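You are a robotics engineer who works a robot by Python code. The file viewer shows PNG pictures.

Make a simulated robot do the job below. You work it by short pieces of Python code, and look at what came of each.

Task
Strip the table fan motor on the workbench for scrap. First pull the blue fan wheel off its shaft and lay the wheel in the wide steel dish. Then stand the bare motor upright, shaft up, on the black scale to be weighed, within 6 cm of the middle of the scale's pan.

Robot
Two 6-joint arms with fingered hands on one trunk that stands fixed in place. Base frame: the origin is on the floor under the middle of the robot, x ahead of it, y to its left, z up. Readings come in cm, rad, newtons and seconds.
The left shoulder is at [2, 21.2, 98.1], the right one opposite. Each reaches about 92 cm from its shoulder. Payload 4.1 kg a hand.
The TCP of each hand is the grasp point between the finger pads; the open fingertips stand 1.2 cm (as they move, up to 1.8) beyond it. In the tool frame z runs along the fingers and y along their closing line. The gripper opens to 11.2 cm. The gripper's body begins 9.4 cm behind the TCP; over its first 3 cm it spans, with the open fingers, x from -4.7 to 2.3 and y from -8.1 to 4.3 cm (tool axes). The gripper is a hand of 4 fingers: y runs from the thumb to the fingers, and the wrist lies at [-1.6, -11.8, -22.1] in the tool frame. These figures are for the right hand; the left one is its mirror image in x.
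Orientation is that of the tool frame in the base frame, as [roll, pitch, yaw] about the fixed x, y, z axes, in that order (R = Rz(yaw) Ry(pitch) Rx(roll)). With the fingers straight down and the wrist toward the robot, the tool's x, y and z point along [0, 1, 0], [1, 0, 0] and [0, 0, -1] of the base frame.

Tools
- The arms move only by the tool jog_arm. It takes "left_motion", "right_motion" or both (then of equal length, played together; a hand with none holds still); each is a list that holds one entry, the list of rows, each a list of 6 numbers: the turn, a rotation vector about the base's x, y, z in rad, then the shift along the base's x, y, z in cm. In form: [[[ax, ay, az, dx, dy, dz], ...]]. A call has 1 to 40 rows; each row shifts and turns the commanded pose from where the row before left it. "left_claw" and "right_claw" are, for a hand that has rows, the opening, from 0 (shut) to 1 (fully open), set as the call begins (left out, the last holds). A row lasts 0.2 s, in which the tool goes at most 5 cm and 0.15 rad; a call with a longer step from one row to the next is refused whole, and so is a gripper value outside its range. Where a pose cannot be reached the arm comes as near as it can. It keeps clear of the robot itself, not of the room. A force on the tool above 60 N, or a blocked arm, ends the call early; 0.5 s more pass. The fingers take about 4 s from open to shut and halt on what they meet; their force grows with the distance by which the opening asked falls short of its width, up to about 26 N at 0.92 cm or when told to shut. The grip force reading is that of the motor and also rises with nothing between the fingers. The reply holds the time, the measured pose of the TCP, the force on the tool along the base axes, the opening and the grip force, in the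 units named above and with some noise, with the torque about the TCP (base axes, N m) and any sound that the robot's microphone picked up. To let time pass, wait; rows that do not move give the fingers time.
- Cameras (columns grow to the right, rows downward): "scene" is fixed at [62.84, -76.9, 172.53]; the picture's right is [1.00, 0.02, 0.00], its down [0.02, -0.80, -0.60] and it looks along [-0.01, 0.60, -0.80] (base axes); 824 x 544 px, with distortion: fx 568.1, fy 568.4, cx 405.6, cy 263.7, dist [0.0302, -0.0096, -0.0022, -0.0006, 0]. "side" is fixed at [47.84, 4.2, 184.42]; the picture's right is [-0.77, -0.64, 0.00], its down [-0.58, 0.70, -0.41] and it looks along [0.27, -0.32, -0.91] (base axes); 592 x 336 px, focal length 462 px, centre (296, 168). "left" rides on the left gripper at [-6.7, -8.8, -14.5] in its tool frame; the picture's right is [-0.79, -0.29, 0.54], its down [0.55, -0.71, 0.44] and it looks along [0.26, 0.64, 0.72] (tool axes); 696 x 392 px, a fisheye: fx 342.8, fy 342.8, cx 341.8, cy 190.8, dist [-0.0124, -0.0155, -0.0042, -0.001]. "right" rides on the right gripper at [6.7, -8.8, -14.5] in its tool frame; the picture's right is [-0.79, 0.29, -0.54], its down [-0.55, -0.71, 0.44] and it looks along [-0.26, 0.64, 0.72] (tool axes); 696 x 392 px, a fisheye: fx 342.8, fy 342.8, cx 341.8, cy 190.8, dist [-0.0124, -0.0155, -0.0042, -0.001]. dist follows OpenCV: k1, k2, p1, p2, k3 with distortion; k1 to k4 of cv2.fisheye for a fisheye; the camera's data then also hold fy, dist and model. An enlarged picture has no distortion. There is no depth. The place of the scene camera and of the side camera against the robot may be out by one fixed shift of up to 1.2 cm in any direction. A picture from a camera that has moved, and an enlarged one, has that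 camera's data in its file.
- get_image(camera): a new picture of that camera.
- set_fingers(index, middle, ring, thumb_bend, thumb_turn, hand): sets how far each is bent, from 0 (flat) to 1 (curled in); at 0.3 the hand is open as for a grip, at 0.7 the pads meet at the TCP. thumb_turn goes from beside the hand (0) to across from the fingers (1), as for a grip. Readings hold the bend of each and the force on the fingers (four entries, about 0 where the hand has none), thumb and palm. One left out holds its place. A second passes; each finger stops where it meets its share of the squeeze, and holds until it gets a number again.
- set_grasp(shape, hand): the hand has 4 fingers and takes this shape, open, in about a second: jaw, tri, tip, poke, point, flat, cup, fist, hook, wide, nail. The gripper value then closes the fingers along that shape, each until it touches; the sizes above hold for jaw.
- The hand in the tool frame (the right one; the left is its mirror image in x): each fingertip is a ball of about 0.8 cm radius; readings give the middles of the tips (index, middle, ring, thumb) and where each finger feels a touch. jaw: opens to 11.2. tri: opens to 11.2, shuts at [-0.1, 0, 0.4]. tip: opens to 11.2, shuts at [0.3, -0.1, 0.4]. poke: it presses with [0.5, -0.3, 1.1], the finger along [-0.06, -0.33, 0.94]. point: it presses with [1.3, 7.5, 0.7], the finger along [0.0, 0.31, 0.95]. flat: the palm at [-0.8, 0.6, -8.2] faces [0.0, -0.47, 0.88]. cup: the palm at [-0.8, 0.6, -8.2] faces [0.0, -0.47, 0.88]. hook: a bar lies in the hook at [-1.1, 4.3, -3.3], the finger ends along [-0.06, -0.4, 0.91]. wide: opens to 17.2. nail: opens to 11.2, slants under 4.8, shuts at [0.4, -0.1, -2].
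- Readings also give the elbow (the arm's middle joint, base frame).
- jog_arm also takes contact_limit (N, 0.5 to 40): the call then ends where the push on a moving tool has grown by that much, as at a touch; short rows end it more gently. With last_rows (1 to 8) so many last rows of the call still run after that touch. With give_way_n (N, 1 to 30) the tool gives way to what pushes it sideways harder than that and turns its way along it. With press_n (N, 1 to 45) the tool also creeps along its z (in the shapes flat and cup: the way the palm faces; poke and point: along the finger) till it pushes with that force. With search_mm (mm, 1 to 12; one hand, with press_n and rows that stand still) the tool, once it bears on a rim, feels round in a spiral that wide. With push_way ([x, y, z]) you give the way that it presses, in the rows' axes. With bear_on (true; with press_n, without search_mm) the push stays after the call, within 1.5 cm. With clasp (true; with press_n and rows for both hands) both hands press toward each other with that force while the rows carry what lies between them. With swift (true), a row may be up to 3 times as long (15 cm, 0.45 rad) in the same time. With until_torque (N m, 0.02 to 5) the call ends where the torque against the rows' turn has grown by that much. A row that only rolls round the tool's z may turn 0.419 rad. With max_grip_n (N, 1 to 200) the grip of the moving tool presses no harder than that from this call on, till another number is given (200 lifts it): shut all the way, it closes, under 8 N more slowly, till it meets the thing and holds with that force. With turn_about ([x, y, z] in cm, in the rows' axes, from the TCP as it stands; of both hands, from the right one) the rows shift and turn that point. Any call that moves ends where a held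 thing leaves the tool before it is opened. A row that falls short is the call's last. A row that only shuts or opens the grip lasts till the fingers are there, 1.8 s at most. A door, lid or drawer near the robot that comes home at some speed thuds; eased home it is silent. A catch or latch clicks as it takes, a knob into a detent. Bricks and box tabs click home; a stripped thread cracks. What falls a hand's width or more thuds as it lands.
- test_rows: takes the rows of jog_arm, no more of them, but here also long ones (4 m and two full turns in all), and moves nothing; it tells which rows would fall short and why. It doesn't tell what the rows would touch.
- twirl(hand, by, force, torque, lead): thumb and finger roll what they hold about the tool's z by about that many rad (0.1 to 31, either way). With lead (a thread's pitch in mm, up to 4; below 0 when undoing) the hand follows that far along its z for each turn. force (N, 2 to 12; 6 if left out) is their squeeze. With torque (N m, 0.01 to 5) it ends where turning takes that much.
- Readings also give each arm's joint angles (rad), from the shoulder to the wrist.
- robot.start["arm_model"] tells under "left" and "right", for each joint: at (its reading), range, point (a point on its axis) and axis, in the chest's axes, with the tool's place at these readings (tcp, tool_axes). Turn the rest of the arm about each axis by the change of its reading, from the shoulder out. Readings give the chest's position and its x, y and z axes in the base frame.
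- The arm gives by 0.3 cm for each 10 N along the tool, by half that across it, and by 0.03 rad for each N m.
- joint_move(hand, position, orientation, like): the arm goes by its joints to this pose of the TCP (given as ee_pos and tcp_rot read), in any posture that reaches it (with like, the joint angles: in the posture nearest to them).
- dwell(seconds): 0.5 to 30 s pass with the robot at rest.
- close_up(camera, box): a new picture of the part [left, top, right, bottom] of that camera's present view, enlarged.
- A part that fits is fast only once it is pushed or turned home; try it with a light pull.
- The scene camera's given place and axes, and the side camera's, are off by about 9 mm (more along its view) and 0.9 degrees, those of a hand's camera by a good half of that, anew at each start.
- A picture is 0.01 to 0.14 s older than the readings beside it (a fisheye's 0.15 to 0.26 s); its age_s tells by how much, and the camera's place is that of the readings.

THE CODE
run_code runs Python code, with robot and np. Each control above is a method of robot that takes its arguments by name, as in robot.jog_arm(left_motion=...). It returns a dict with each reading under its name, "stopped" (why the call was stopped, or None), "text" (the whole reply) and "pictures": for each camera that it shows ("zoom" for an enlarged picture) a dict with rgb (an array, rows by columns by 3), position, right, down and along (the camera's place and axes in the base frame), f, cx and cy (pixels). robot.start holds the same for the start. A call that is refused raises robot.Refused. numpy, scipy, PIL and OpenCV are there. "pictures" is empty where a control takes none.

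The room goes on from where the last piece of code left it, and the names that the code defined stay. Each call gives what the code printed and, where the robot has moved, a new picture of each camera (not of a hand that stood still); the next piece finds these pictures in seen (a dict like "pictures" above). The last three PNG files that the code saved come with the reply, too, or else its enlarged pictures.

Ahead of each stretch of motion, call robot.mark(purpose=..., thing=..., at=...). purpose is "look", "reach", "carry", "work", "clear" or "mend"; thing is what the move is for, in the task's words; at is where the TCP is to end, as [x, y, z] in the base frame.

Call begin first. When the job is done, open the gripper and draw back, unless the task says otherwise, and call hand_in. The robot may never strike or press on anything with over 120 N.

Request:
begin()

```text
The code runs in /workdir/runs/start0.
t: 0.0
left_ee_pos: [38.93, 4.77, 119.97]
left_tcp_rot: [-3.14, -0.002, 1.363]
left_force: [-0.6, -0.4, -0.3]
left_torque: [-0.07, 0.03, 0.02]
left_grip_width: 11.15
left_finger_force: 0.0
left_shape: jaw
left_bend: [0.3, 0.3, 0.3, 0.3, 0.97]
left_finger forces: [0.1, 0.0, 0.1, 0.0, 0.0, 0.0]
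left_fingertips: [[-1.15, 6.31, 0.41], [1.13, 6.42, 0.44], [3.43, 6.34, -0.11], [0.01, -6.42, 0.19]]
left_joint angles: [-0.937, 0.112, 0.0, 1.705, -0.67, 1.152, 0.843]
left_elbow: [6.63, 27.95, 134.62]
right_ee_pos: [39.6, -24.22, 122.08]
right_tcp_rot: [-3.14, 0.0, 1.365]
right_force: [0.9, 0.8, 1.0]
right_torque: [0.01, 0.04, 0.0]
right_grip_width: 11.18
right_finger_force: 0.1
right_shape: jaw
right_bend: [0.3, 0.3, 0.3, 0.3, 0.97]
right_finger forces: [0.1, 0.1, 0.0, 0.0, 0.0, 0.0]
right_fingertips: [[1.24, 6.26, 0.36], [-1.09, 6.4, 0.47], [-3.31, 6.49, 0.06], [-0.02, -6.42, 0.18]]
right_joint angles: [-0.648, -0.089, 0.0, 1.703, -0.763, 1.302, 0.862]
right_elbow: [2.25, -33.84, 133.46]
chest position: [-0.08, 0.02, 97.98]
chest axes: [[1.0, 0.0, 0.0], [0.0, 1.0, 0.0], [0.0, 0.0, 1.0]]
at 0 s; pictures: scene, right, left, side
```

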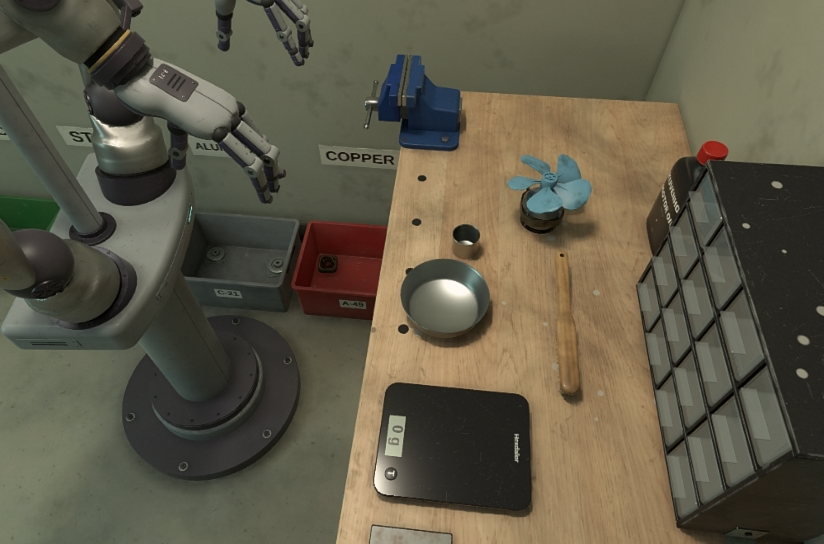

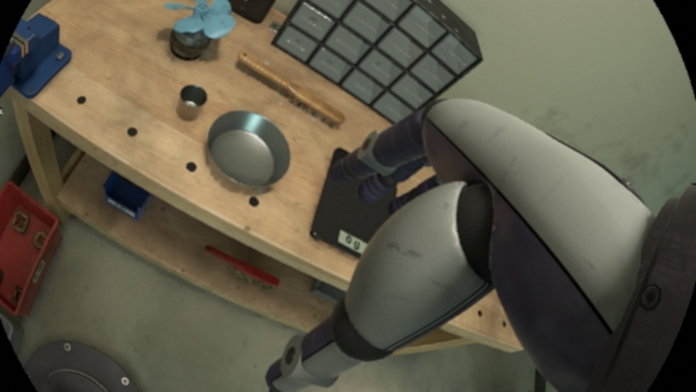

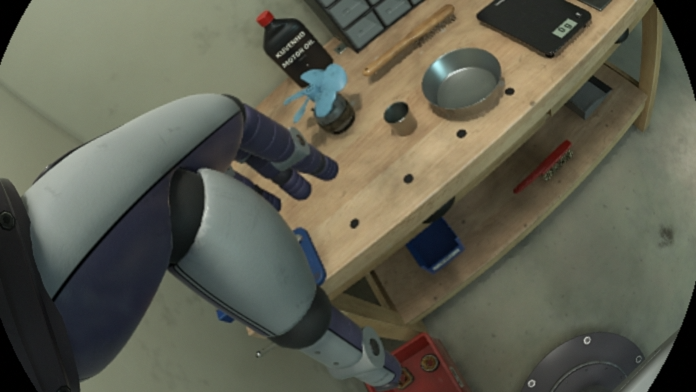

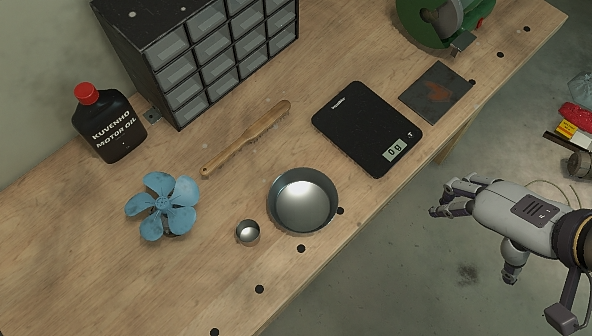

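```python
from PIL import Image
import json
print(robot.start.keys())
print(robot.start['arm_model'])
for k,v in robot.start['pictures'].items():
    print(k,{a:(b if a!='rgb' else b.shape) for a,b in v.items()})
z1=robot.close_up(camera='scene',box=[480,130,630,250])['pictures']['zoom']
z2=robot.close_up(camera='side',box=[105,155,225,255])['pictures']['zoom']
z3=robot.close_up(camera='left',box=[265,45,385,145])['pictures']['zoom']
for z in (z1,z2,z3): print({a:(b if a!='rgb' else b.shape) for a,b in z.items()})
```

```text
dict_keys(['stopped', 'text', 't', 'left_ee_pos', 'left_tcp_rot', 'left_force', 'left_torque', 'left_grip_width', 'left_finger_force', 'left_shape', 'left_bend', 'left_finger forces', 'left_fingertips', 'left_joint angles', 'left_elbow', 'right_ee_pos', 'right_tcp_rot', 'right_force', 'right_torque', 'right_grip_width', 'right_finger_force', 'right_shape', 'right_bend', 'right_finger forces', 'right_fingertips', 'right_joint angles', 'right_elbow', 'chest position', 'chest axes', 'pictures', 'arm_model'])
{'left': {'at': [-0.93759, 0.11118, 0.0, 1.70431, -0.67108, 1.15157, 0.84369], 'range': [[-2.25147, 2.25147], [-1.46608, 2.05949], [0.0, 0.0], [0.03491, 2.56563], [-2.86234, 2.86234], [-2.00713, 2.00713], [-3.00197, 3.00197]], 'point': [[2.0, 15.66, -15.14], [2.0, 21.19, 0.0], [2.73, 24.06, 10.77], [6.58, 27.87, 36.51], [12.26, 21.07, 40.43], [27.73, 8.76, 44.02], [31.85, 7.89, 38.43]], 'axis': [[0.0, 0.3429, 0.9394], [0.8062, 0.5558, -0.2029], [0.0, 0.0, 0.0], [0.8062, 0.5558, -0.2029], [-0.5741, 0.8178, -0.0405], [0.7206, 0.5281, 0.4494], [-0.589, 0.124, 0.7986]], 'slides': [False, False, False, False, False, False, False], 'tcp': [38.96, 4.71, 21.88], 'tool_axes': [[0.2056, 0.9786, -0.0003], [0.9787, -0.2056, 0.0001], [0.0, -0.0003, -1.0]]}, 'right':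 {'at': [-0.64752, -0.08849, 0.0, 1.70327, -0.76288, 1.30202, 0.86254], 'range': [[-2.25147, 2.25147], [-1.46608, 2.05949], [0.0, 0.0], [0.03491, 2.56563], [-2.86234, 2.86234], [-2.00713, 2.00713], [-3.00197, 3.00197]], 'point': [[2.0, -15.66, -15.14], [2.0, -21.19, 0.0], [1.21, -25.57, 10.24], [2.26, -33.83, 35.2], [9.55, -29.76, 40.13], [27.64, -23.43, 46.14], [31.77, -24.29, 40.55]], 'axis': [[0.0, 0.3429, -0.9394], [-0.6032, 0.7492, 0.2735], [0.0, 0.0, 0.0], [-0.6032, 0.7492, 0.2735], [0.7968, 0.5812, 0.1654], [-0.4603, 0.7611, -0.457], [0.589, -0.1234, -0.7987]], 'slides': [False, False, False, False, False, False, False], 'tcp': [39.55, -24.23, 24.01], 'tool_axes': [[0.2051, 0.9787, 0.0], [0.9788, -0.2051, 0.0], [0.0, 0.0001, -1.0]]}}
scene {'position': array([ 62.84, -76.9 , 172.53]), 'right': array([0.9998, 0.02  , 0.    ]), 'down': array([ 0.0159, -0.7974, -0.6032]), 'along': array([-0.0121,  0.6031, -0.7976]), 'f': 568.1, 'cx': 405.6, 'cy': 263.7, 'fy': 568.4, 'dist': array([ 0.0302, -0.0096, -0.0022, -0.0006,  0.    ]), 'model': 'radial', 'age_s': 0.09, 'rgb': (544, 824, 3)}
right {'position': array([ 32.38, -15.84, 136.5 ]), 'right': array([ 0.1177, -0.8349,  0.5377]), 'down': array([-0.8079, -0.3953, -0.437 ]), 'along': array([ 0.5775, -0.383 , -0.7211]), 'f': 342.8, 'cx': 341.8, 'cy': 190.8, 'fy': 342.8, 'dist': array([-0.0124, -0.0155, -0.0042, -0.001 ]), 'model': 'fisheye', 'age_s': 0.245, 'rgb': (392, 696, 3)}
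left {'position': array([ 2.8930e+01, -1.2000e-01,  1.3452e+02]), 'right': array([-0.443 , -0.717 , -0.5382]), 'down': array([-0.582 ,  0.6866, -0.4357]), 'along': array([ 0.6819,  0.1203, -0.7214]), 'f': 342.8, 'cx': 341.8, 'cy': 190.8, 'fy': 342.8, 'dist': array([-0.0124, -0.0155, -0.0042, -0.001 ]), 'model': 'fisheye', 'age_s': 0.217, 'rgb': (392, 696, 3)}
side {'position': array([ 47.84,   4.2 , 184.42]), 'right': array([-0.7668, -0.6419,  0.    ]), 'down': array([-0.5844,  0.6981, -0.4136]), 'along': array([ 0.2655, -0.3172, -0.9105]), 'f': 461.6, 'cx': 296.0, 'cy': 168.0, 'age_s': 0.056, 'rgb': (336, 592, 3)}
{'position': array([ 62.84, -76.9 , 172.53]), 'right': array([0.9998, 0.02  , 0.    ]), 'down': array([ 0.0159, -0.7974, -0.6032]), 'along': array([-0.0121,  0.6031, -0.7976]), 'f': 2576.7, 'cx': -263.3, 'cy': 603.8, 'age_s': 0.09, 'rgb': (543, 824, 3)}
{'position': array([ 47.84,   4.2 , 184.42]), 'right': array([-0.7668, -0.6419,  0.    ]), 'down': array([-0.5844,  0.6981, -0.4136]), 'along': array([ 0.2655, -0.3172, -0.9105]), 'f': 1550.9, 'cx': 736.2, 'cy': 43.7, 'age_s': 0.056, 'rgb': (336, 592, 3)}
{'position': array([ 2.8930e+01, -1.2000e-01,  1.3452e+02]), 'right': array([-0.443 , -0.717 , -0.5382]), 'down': array([-0.582 ,  0.6866, -0.4357]), 'along': array([ 0.6819,  0.1203, -0.7214]), 'f': 1834.9, 'cx': 447.5, 'cy': 896.3, 'age_s': 0.217, 'rgb': (696, 696, 3)}
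at 0 s; pictures: 002_zoom.png, 003_zoom.png, 004_zoom.png
```

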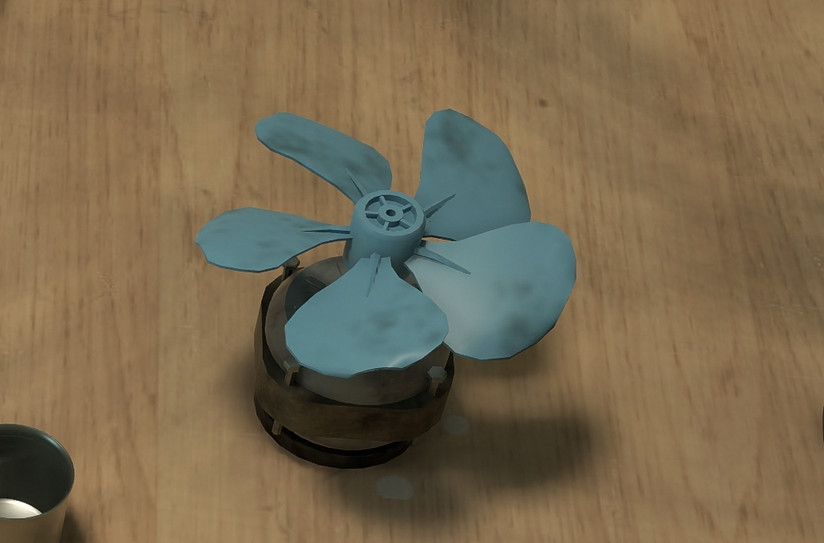

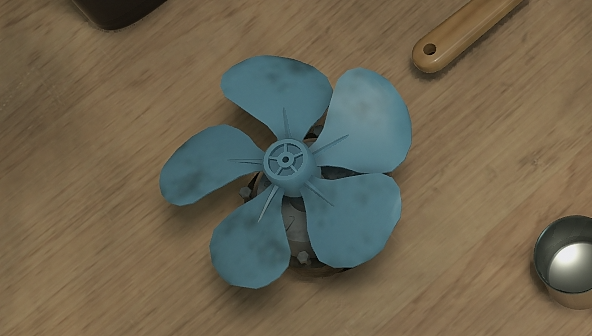

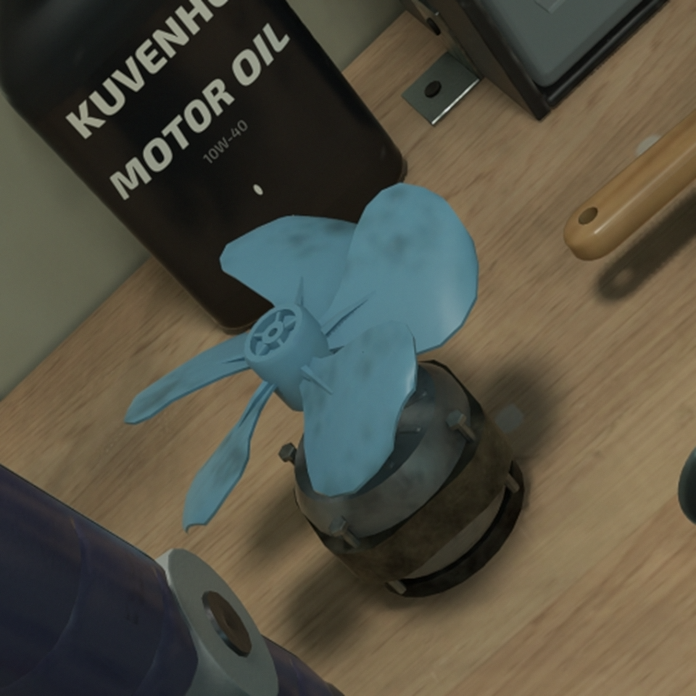

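```python
import cv2
from scipy.spatial.transform import Rotation as Rot
np.set_printoptions(precision=3,suppress=True,linewidth=160)
def ray(p,u,v):
    fx=p['f'];fy=p.get('fy',fx)
    if 'dist' in p and p.get('model')=='fisheye':
        K=np.array([[fx,0,p['cx']],[0,fy,p['cy']],[0,0,1.]])
        x,y=cv2.fisheye.undistortPoints(np.array([[[u,v]]],float),K,np.array(p['dist'],float))[0,0]
    elif 'dist' in p:
        K=np.array([[fx,0,p['cx']],[0,fy,p['cy']],[0,0,1.]])
        x,y=cv2.undistortPoints(np.array([[[u,v]]],float),K,np.array(p['dist'],float))[0,0]
    else:
        x=(u-p['cx'])/fx;y=(v-p['cy'])/fy
    d=np.array(p['along'])+x*np.array(p['right'])+y*np.array(p['down'])
    return np.array(p['position'],float),d/np.linalg.norm(d)
def proj(p,X):
    X=np.atleast_2d(np.array(X,float))-p['position']
    c=np.stack([X@p['right'],X@p['down'],X@p['along']],1)
    fx=p['f'];fy=p.get('fy',fx)
    K=np.array([[fx,0,p['cx']],[0,fy,p['cy']],[0,0,1.]])
    if 'dist' in p and p.get('model')=='fisheye':
        return cv2.fisheye.projectPoints(c[None],np.zeros(3),np.zeros(3),K,np.array(p['dist'],float))[0][0]
    d=np.array(p['dist'],float) if 'dist' in p else np.zeros(5)
    return cv2.projectPoints(c,np.zeros(3),np.zeros(3),K,d)[0][:,0]
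def tri(obs):
    A=np.zeros((3,3));b=np.zeros(3);rs=[ray(*o) for o in obs]
    for o,d in rs:
        M=np.eye(3)-np.outer(d,d);A+=M;b+=M@o
    X=np.linalg.solve(A,b)
    return X,[round(float(np.linalg.norm(np.cross(X-o,d))),2) for o,d in rs]
def onz(p,u,v,z):
    o,d=ray(p,u,v);return o+d*(z-o[2])/d[2]
print(tri([(z1,391,212),(z2,285,159),(z3,273,333)]))
print(tri([(z1,391,212),(z2,285,159)]))
print(tri([(z1,391,212),(z3,273,333)]))
P0=robot.start['pictures']
z4=robot.close_up(camera='right',box=[140,0,260,80])['pictures']['zoom']
z5=robot.close_up(camera='scene',box=[370,160,610,350])['pictures']['zoom']
z6=robot.close_up(camera='side',box=[180,150,400,336])['pictures']['zoom']
```

```text
(array([ 87.482,  -2.148, 100.021]), [0.15, 0.73, 0.64])
(array([ 87.249,  -2.781, 100.856]), [0.1, 0.1])
(array([87.561, -1.577, 99.66 ]), [0.02, 0.02])
at 0 s; pictures: 005_zoom.png, 006_zoom.png, 007_zoom.png
```

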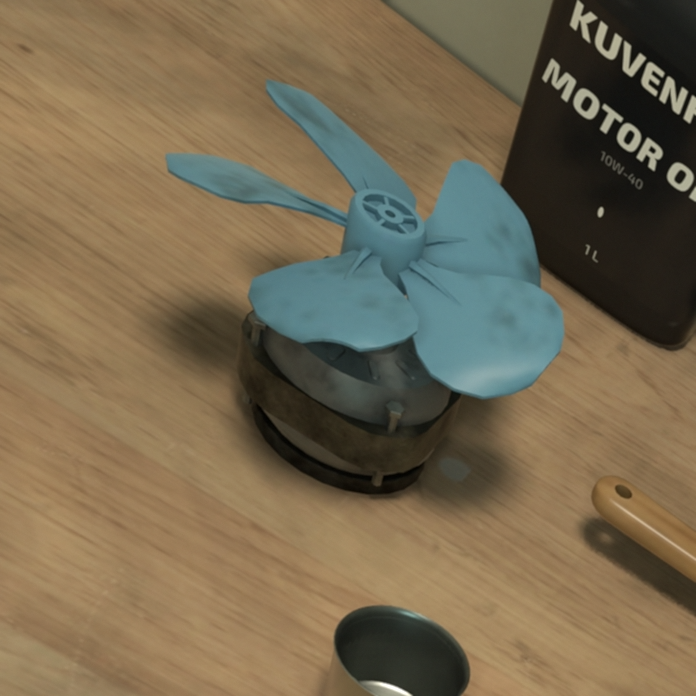

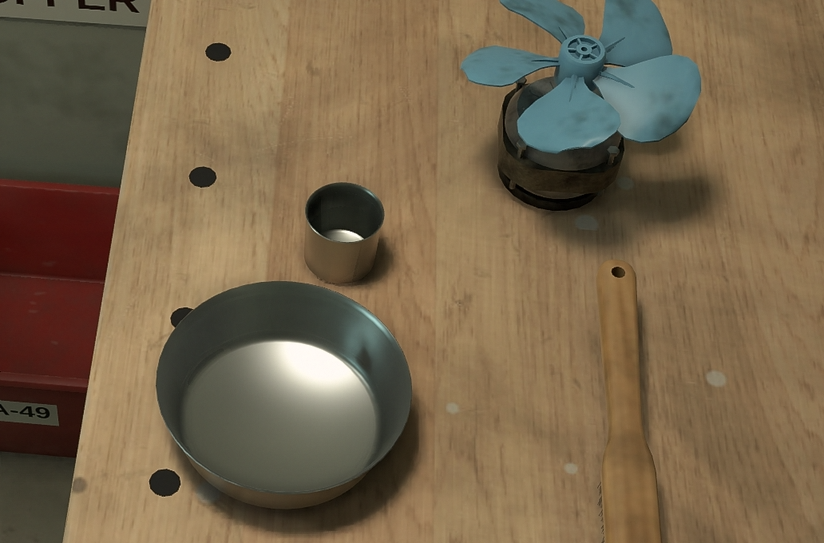

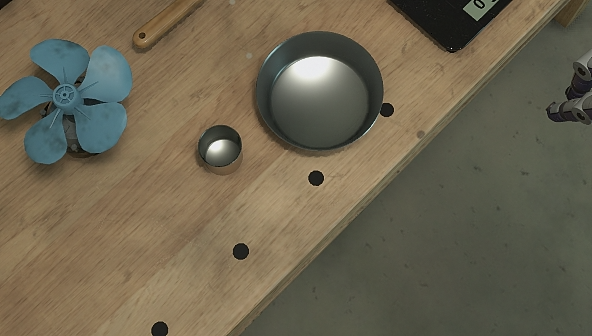

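```python
print(tri([(z3,273,333),(z4,391,213)]))
z7=robot.close_up(camera='right',box=[60,40,300,230])['pictures']['zoom']
z8=robot.close_up(camera='left',box=[335,35,535,240])['pictures']['zoom']
z9=robot.close_up(camera='scene',box=[350,370,610,544])['pictures']['zoom']
```

```text
(array([ 85.93 ,  -1.541, 100.581]), [0.06, 0.06])
at 0 s; pictures: 008_zoom.png, 009_zoom.png, 010_zoom.png
```

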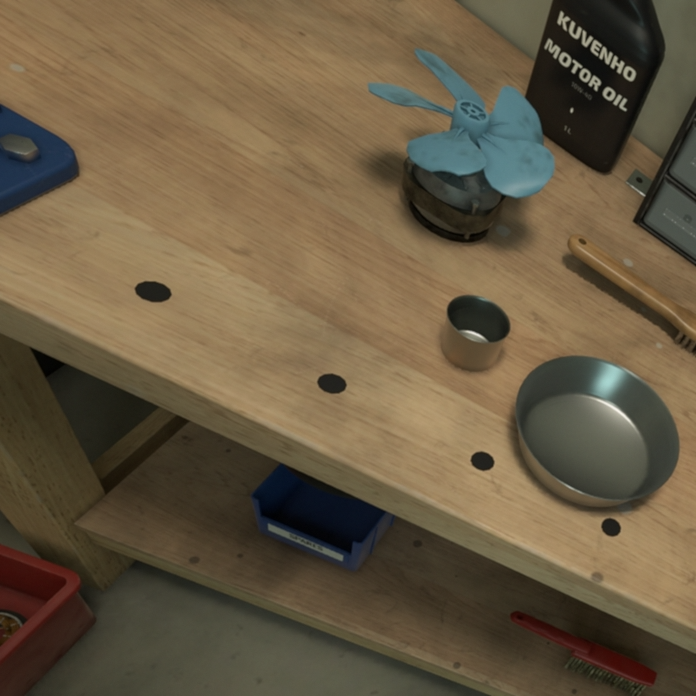

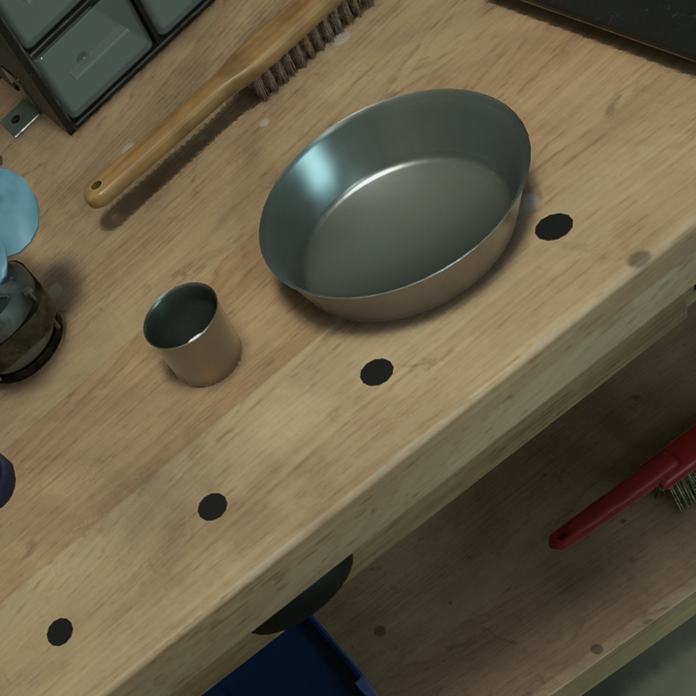

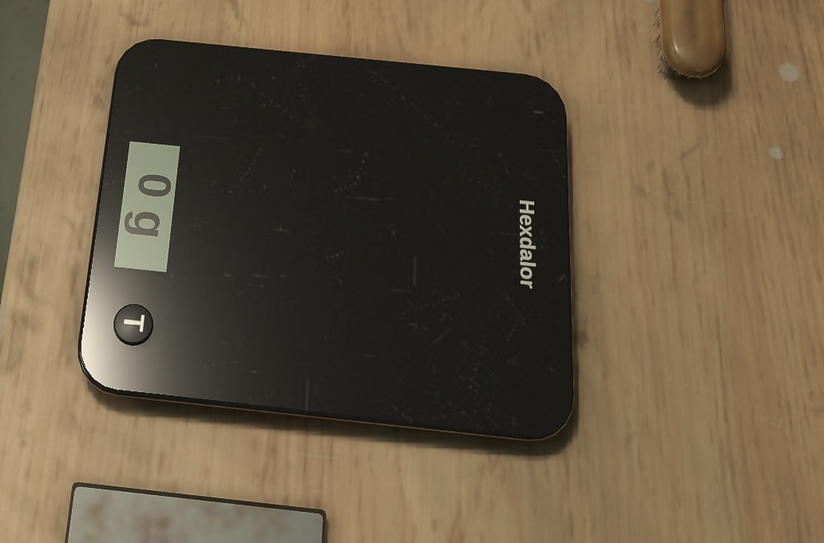

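```python
z10=robot.close_up(camera='side',box=[280,70,480,185])['pictures']['zoom']
z11=robot.close_up(camera='left',box=[470,0,610,75])['pictures']['zoom']
z12=robot.close_up(camera='right',box=[290,140,420,270])['pictures']['zoom']
```

```text
at 0 s; pictures: 011_zoom.png, 012_zoom.png, 013_zoom.png
```

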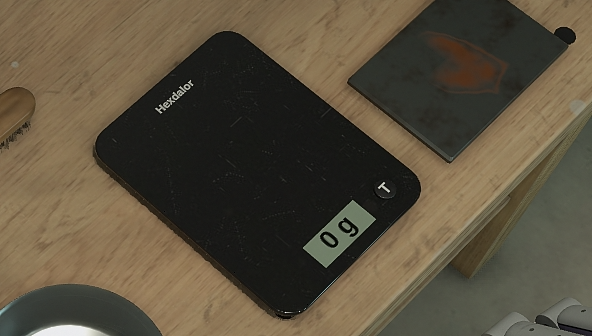

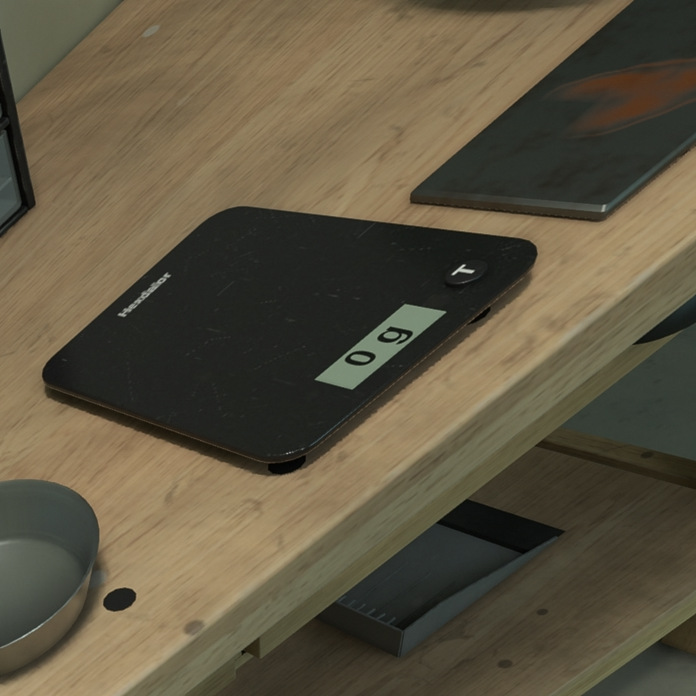

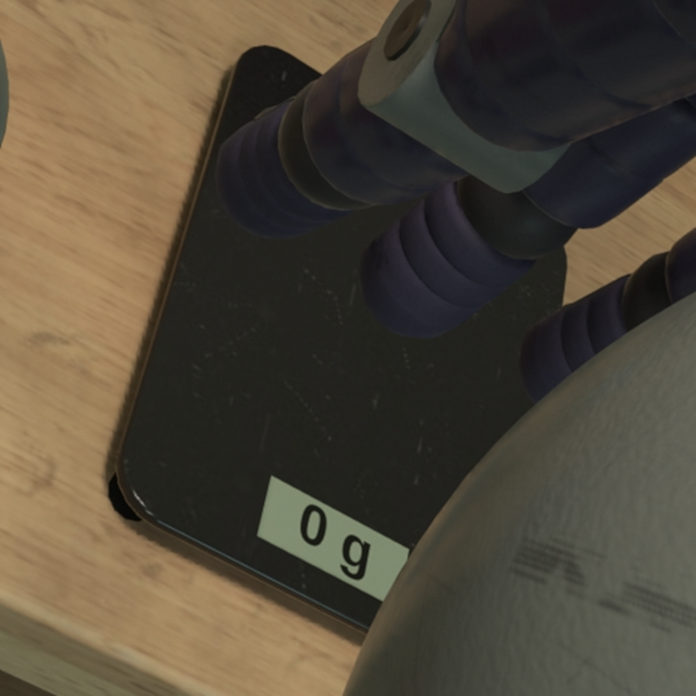

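```python
def RT(r,h): return Rot.from_euler('xyz',r[h+'_tcp_rot']).as_matrix(),np.array(r[h+'_ee_pos'],float)
def tips(r,h):
    R,p=RT(r,h);return np.array(r[h+'_fingertips'])@R.T+p
def draw(p,X,name,rad=None,col=(255,0,0),scale=1):
    im=np.ascontiguousarray(p['rgb']).copy()
    if scale!=1: im=cv2.resize(im,None,fx=scale,fy=scale,interpolation=cv2.INTER_CUBIC)
    for x,(u,v) in zip(np.atleast_2d(X),proj(p,X)):
        rr=2 if rad is None else int(round(scale*p['f']*rad/((x-p['position'])@p['along'])))
        cv2.circle(im,(int(round(u*scale)),int(round(v*scale))),abs(rr),col,1)
    Image.fromarray(im).save(name)
S=robot.start
z13=robot.close_up(camera='scene',box=[150,110,310,215])['pictures']['zoom']
z14=robot.close_up(camera='scene',box=[195,0,335,90])['pictures']['zoom']
z15=robot.close_up(camera='side',box=[400,165,592,295])['pictures']['zoom']
draw(z13,tips(S,'right'),'a.png',0.8);draw(z14,tips(S,'left'),'b.png',0.8);draw(z15,tips(S,'right'),'c.png',0.8,scale=2)
print(proj(z13,tips(S,'right')),proj(z14,tips(S,'left')),proj(z15,tips(S,'right')))
```

```text
[[674.35  322.091]
 [646.659 392.243]
 [613.498 446.105]
 [173.406 270.838]] [[627.196 378.91 ]
 [659.06  332.318]
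 [680.92  266.713]
 [199.599 285.507]] [[185.238 137.531]
 [212.546 111.488]
 [241.452  84.517]
 [379.44  305.881]]
at 0 s; pictures: a.png, b.png, c.png
```

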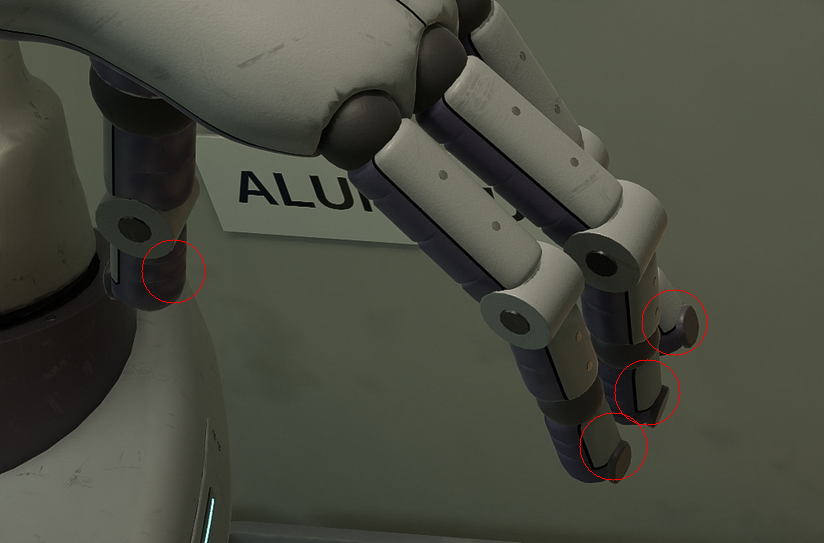

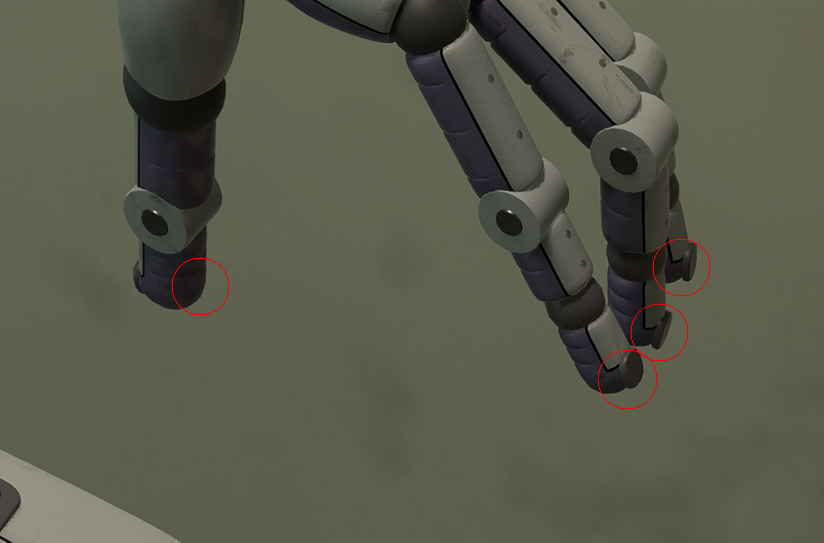

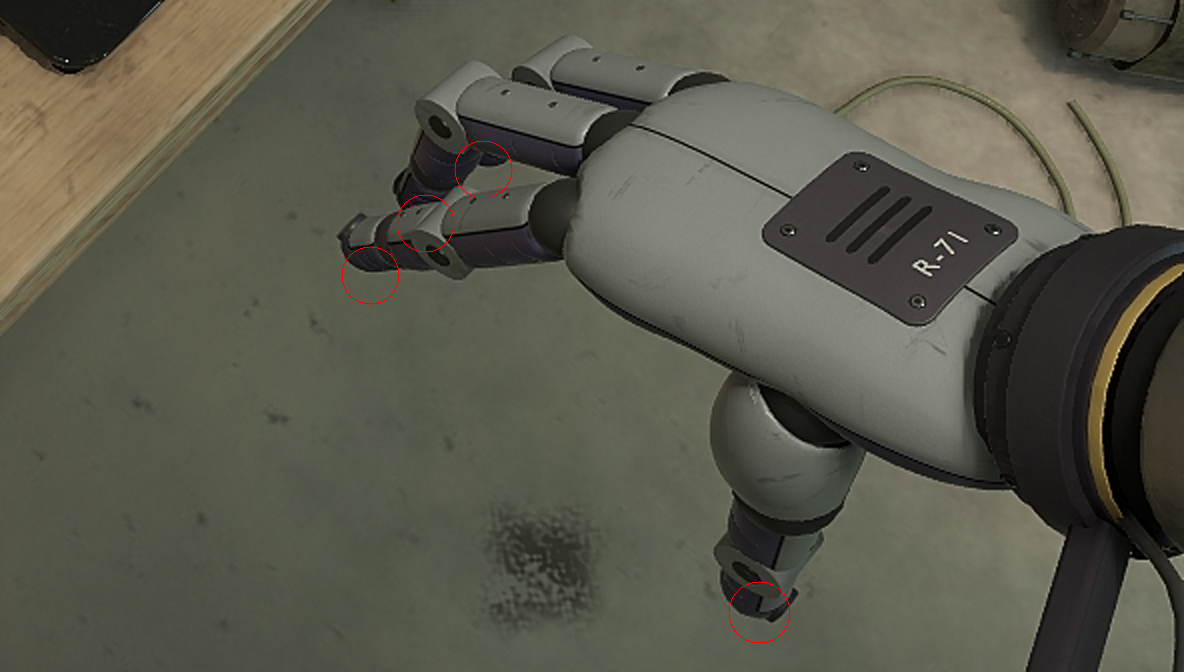

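```python
draw(P0['right'],tips(S,'right'),'a.png',0.8,scale=2);draw(P0['left'],tips(S,'left'),'b.png',0.8,scale=2)
print(proj(P0['right'],tips(S,'right')),proj(P0['left'],tips(S,'left')),proj(z12,tips(S,'right')))
```

```text
[[352.803 172.131]
 [380.113 191.539]
 [408.873 206.045]
 [301.595 377.137]] [[329.822 174.279]
 [302.705 192.776]
 [272.275 208.787]
 [381.564 377.446]] [[ 332.291  172.826]
 [ 474.59   273.546]
 [ 627.688  349.816]
 [  40.748 1356.302]]
at 0 s; pictures: a.png, b.png
```

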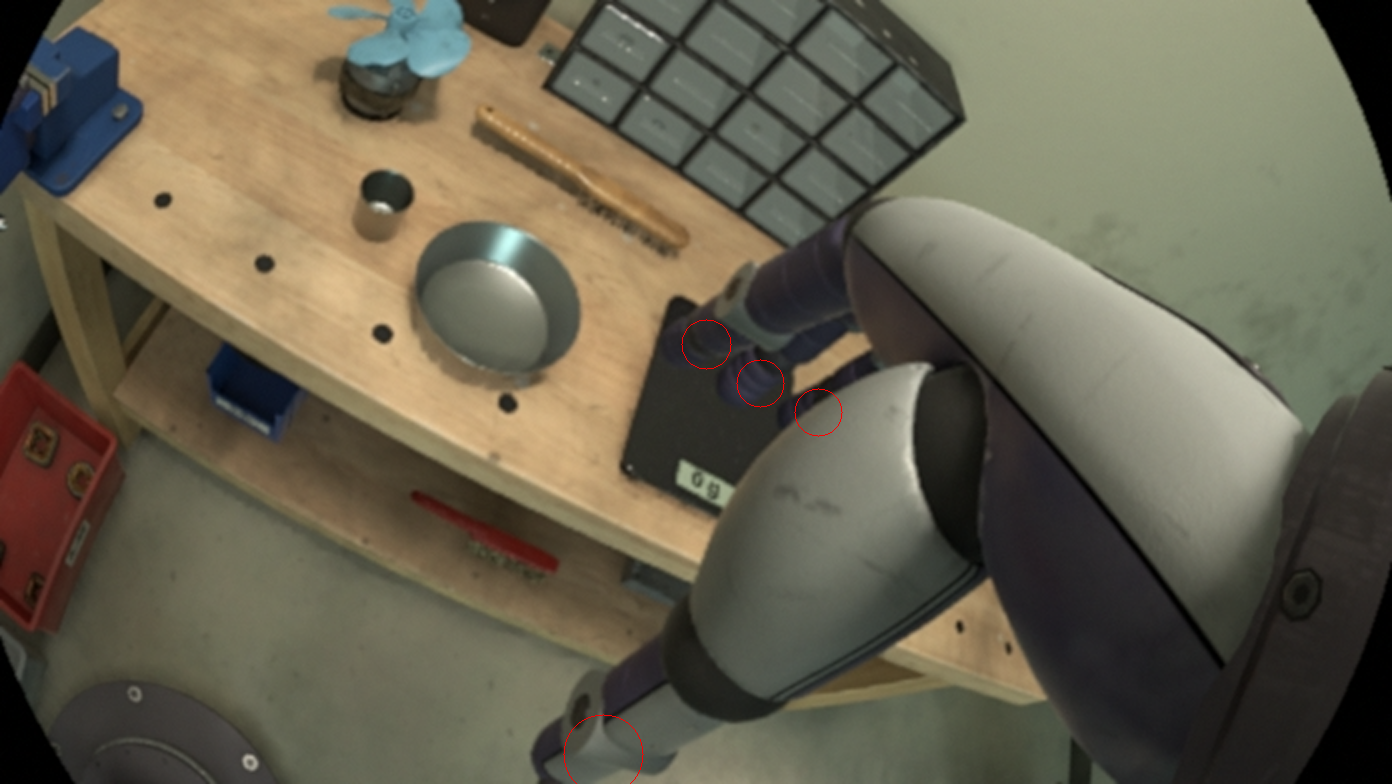

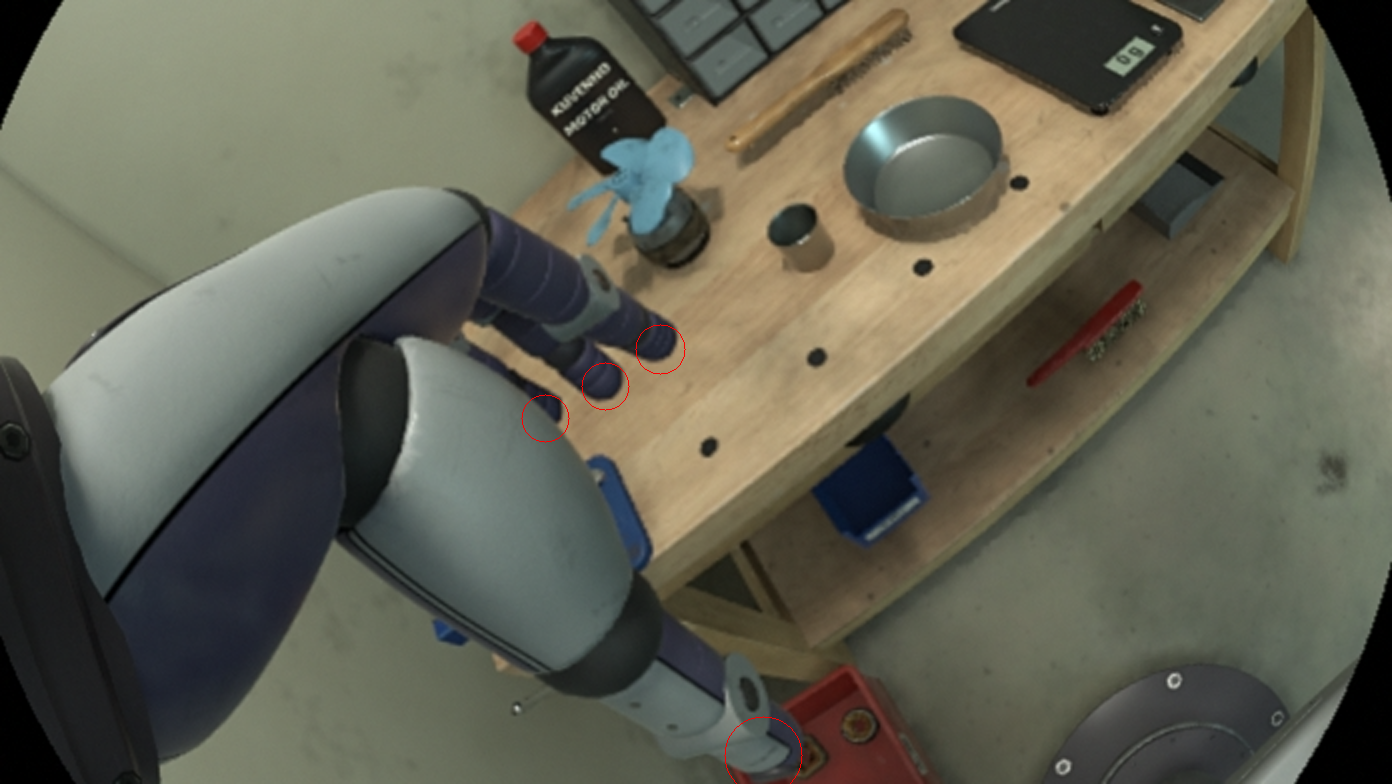

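```python
from scipy.optimize import least_squares
for z in (z1,z5,z9,z13,z14,P0['scene']): z['cam']='scene'
for z in (z2,z6,z10,z15,P0['side']): z['cam']='side'
for z in (z3,z8,z11,P0['left']): z['cam']='left'
for z in (z4,z7,z12,P0['right']): z['cam']='right'
OBS={
'hub':[(z1,391,212),(z2,285,159),(z3,273,333),(z4,391,213)],
'A':[(z5,218,52),(z6,160,329),(z7,153,291),(z8,60,632)],
'B':[(z5,203,177),(z6,240.5,251),(z7,332,383),(z8,212,507)],
'C':[(z6,316,178),(z7,483,461),(z8,377,372)],
'D':[(z5,165,483),(z6,386.5,110),(z7,611,527),(z8,554,227),(z11,120,599)],
'brush':[(z5,618,272),(z2,429,49),(z3,588,215),(z4,624,491)],
'dNL':[(z9,129.5,142),(z10,327,267.5),(z11,353,389),(z12,257,537)],
'dFL':[(z9,180,146),(z10,302.5,247),(z11,315,379),(z12,271,476)],
'dFR':[(z9,166.5,271.5),(z10,351.5,199),(z11,407,304)],
'dNR':[(z9,114.5,267),(z10,376,219),(z11,446,311)],
'T':[(z9,134,323),(z10,385,188),(z11,464,270)],
'spot':[(z5,79,485),(z6,421,134),(z7,598,578),(z8,640,259),(z11,193,627)],
}
tr,tl=tips(S,'right'),tips(S,'left')
KNOWN=[(z13,590,451,tr[2]),(z13,153,277,tr[3]),(z14,603,364,tl[0]),(z14,636,318,tl[1]),(z14,175,280,tl[3]),
(z15,185.5,121.5,tr[0]),(z15,376,293,tr[3]),(z12,277,178,tr[0]),(z12,419,277,tr[1]),(P0['right'],286,378,tr[3]),
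(P0['left'],326.5,168.5,tl[0]),(P0['left'],299.5,188,tl[1]),(P0['left'],382,370,tl[3])]
CAMS=['scene','side','left','right']
COR={c:np.zeros(6) for c in CAMS}
def cor(p,C=None,cam=None):
    C=COR if C is None else C
    c=C[cam or p['cam']];q=dict(p)
    M=np.stack([p['right'],p['down'],p['along']],1)
    M2=M@Rot.from_rotvec(c[:3]).as_matrix()
    q['position']=p['position']+M@c[3:];q['right'],q['down'],q['along']=M2.T
    return q
FLAT=['A','B','C','D','spot']
def bundle():
    names=list(OBS)
    x0=np.concatenate([np.zeros(24)]+[tri(OBS[n])[0] for n in names])
    def res(x):
        C={c:x[6*i:6*i+6] for i,c in enumerate(CAMS)};X={n:x[24+3*i:27+3*i] for i,n in enumerate(names)}
        r=[]
        for c in CAMS:
            s=1 if c in('scene','side') else 0.55
            r+=list(C[c][:3]/(0.009*s))+list(C[c][3:]/(np.array([.6,.6,.9])*s))
        for n in names:
            for p,u,v in OBS[n]:
                o,d=ray(cor(p,C),u,v);r+=list(np.cross(X[n]-o,d)/(0.06 if p['cam'] in('scene','side') else 0.1))
        for p,u,v,Y in KNOWN:
            o,d=ray(cor(p,C),u,v);r+=list(np.cross(Y-o,d)/0.13)
        zs=np.array([X[n][2] for n in FLAT]);r+=list((zs-zs.mean())/0.03)
        zs=np.array([X[n][2] for n in ('dNL','dFL','dFR','dNR')]);r+=list((zs-zs.mean())/0.03)
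        return np.array(r)
    s=least_squares(res,x0);x=s.x
    sd=np.sqrt(np.diag(np.linalg.inv(s.jac.T@s.jac)))
    print('cost',s.cost,len(s.fun))
    for i,c in enumerate(CAMS): COR[c]=x[6*i:6*i+6];print(c,COR[c])
    out={}
    for i,n in enumerate(names): out[n]=x[24+3*i:27+3*i];print(n,out[n],sd[24+3*i:27+3*i])
    return out
LM=bundle()
```

```text
cost 18.32303360196839 210
scene [-0.006 -0.001  0.007  0.246 -0.469  0.884]
side [-0.006 -0.006 -0.004  0.236  0.427 -0.521]
left [ 0.001  0.003  0.008  0.105  0.364 -0.2  ]
right [-0.002  0.007 -0.011  0.52  -0.054  0.124]
hub [87.649 -1.775 99.21 ] [0.225 0.142 0.201]
A [64.836  9.369 87.656] [0.163 0.156 0.218]
B [63.757 -2.652 87.649] [0.156 0.122 0.217]
C [ 62.63  -14.724  87.65 ] [0.157 0.111 0.218]
D [ 61.53  -26.779  87.645] [0.153 0.12  0.217]
brush [ 89.616 -13.714  91.699] [0.249 0.14  0.233]
dNL [ 59.767 -42.862  89.427] [0.158 0.163 0.23 ]
dFL [ 62.227 -43.056  89.431] [0.166 0.165 0.23 ]
dFR [ 61.706 -49.065  89.424] [0.172 0.189 0.232]
dNR [ 59.273 -48.864  89.423] [0.165 0.187 0.231]
T [ 60.276 -51.467  89.667] [0.171 0.198 0.251]
spot [ 56.417 -27.028  87.649] [0.137 0.118 0.216]
at 0 s; pictures: none, as the robot has not moved
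```

```python
ZB=87.65;HUB=LM['hub'].copy()
def zoom(cam,box):
    z=robot.close_up(camera=cam,box=[int(b) for b in box])['pictures']['zoom'];z['cam']=cam;return z
def around(cam,X,half,p=None,ar=None):
    p=p or (seen[cam] if 'seen' in globals() and cam in seen else P0[cam])
    u,v=proj(cor(p,cam=cam),X)[0];H,W=p['rgb'].shape[:2]
    ar=ar or (1 if cam in('left','right') else H/W)
    return zoom(cam,[max(0,u-half),max(0,v-half*ar),min(W,u+half),min(H,v+half*ar)])
m1=zoom('scene',[490,150,622,237]);m3=zoom('left',[280,60,360,140]);m4=zoom('right',[160,0,240,64]);m2=zoom('side',[110,165,230,245])
for i,m in enumerate((m1,m3,m4)):
    Image.fromarray(m['rgb']).resize((m['rgb'].shape[1]*2,m['rgb'].shape[0]*2),Image.BICUBIC).point(lambda x:255*(x/255)**0.65).save('abc'[i]+'.png')
```

```text
at 0 s; pictures: a.png, b.png, c.png
```

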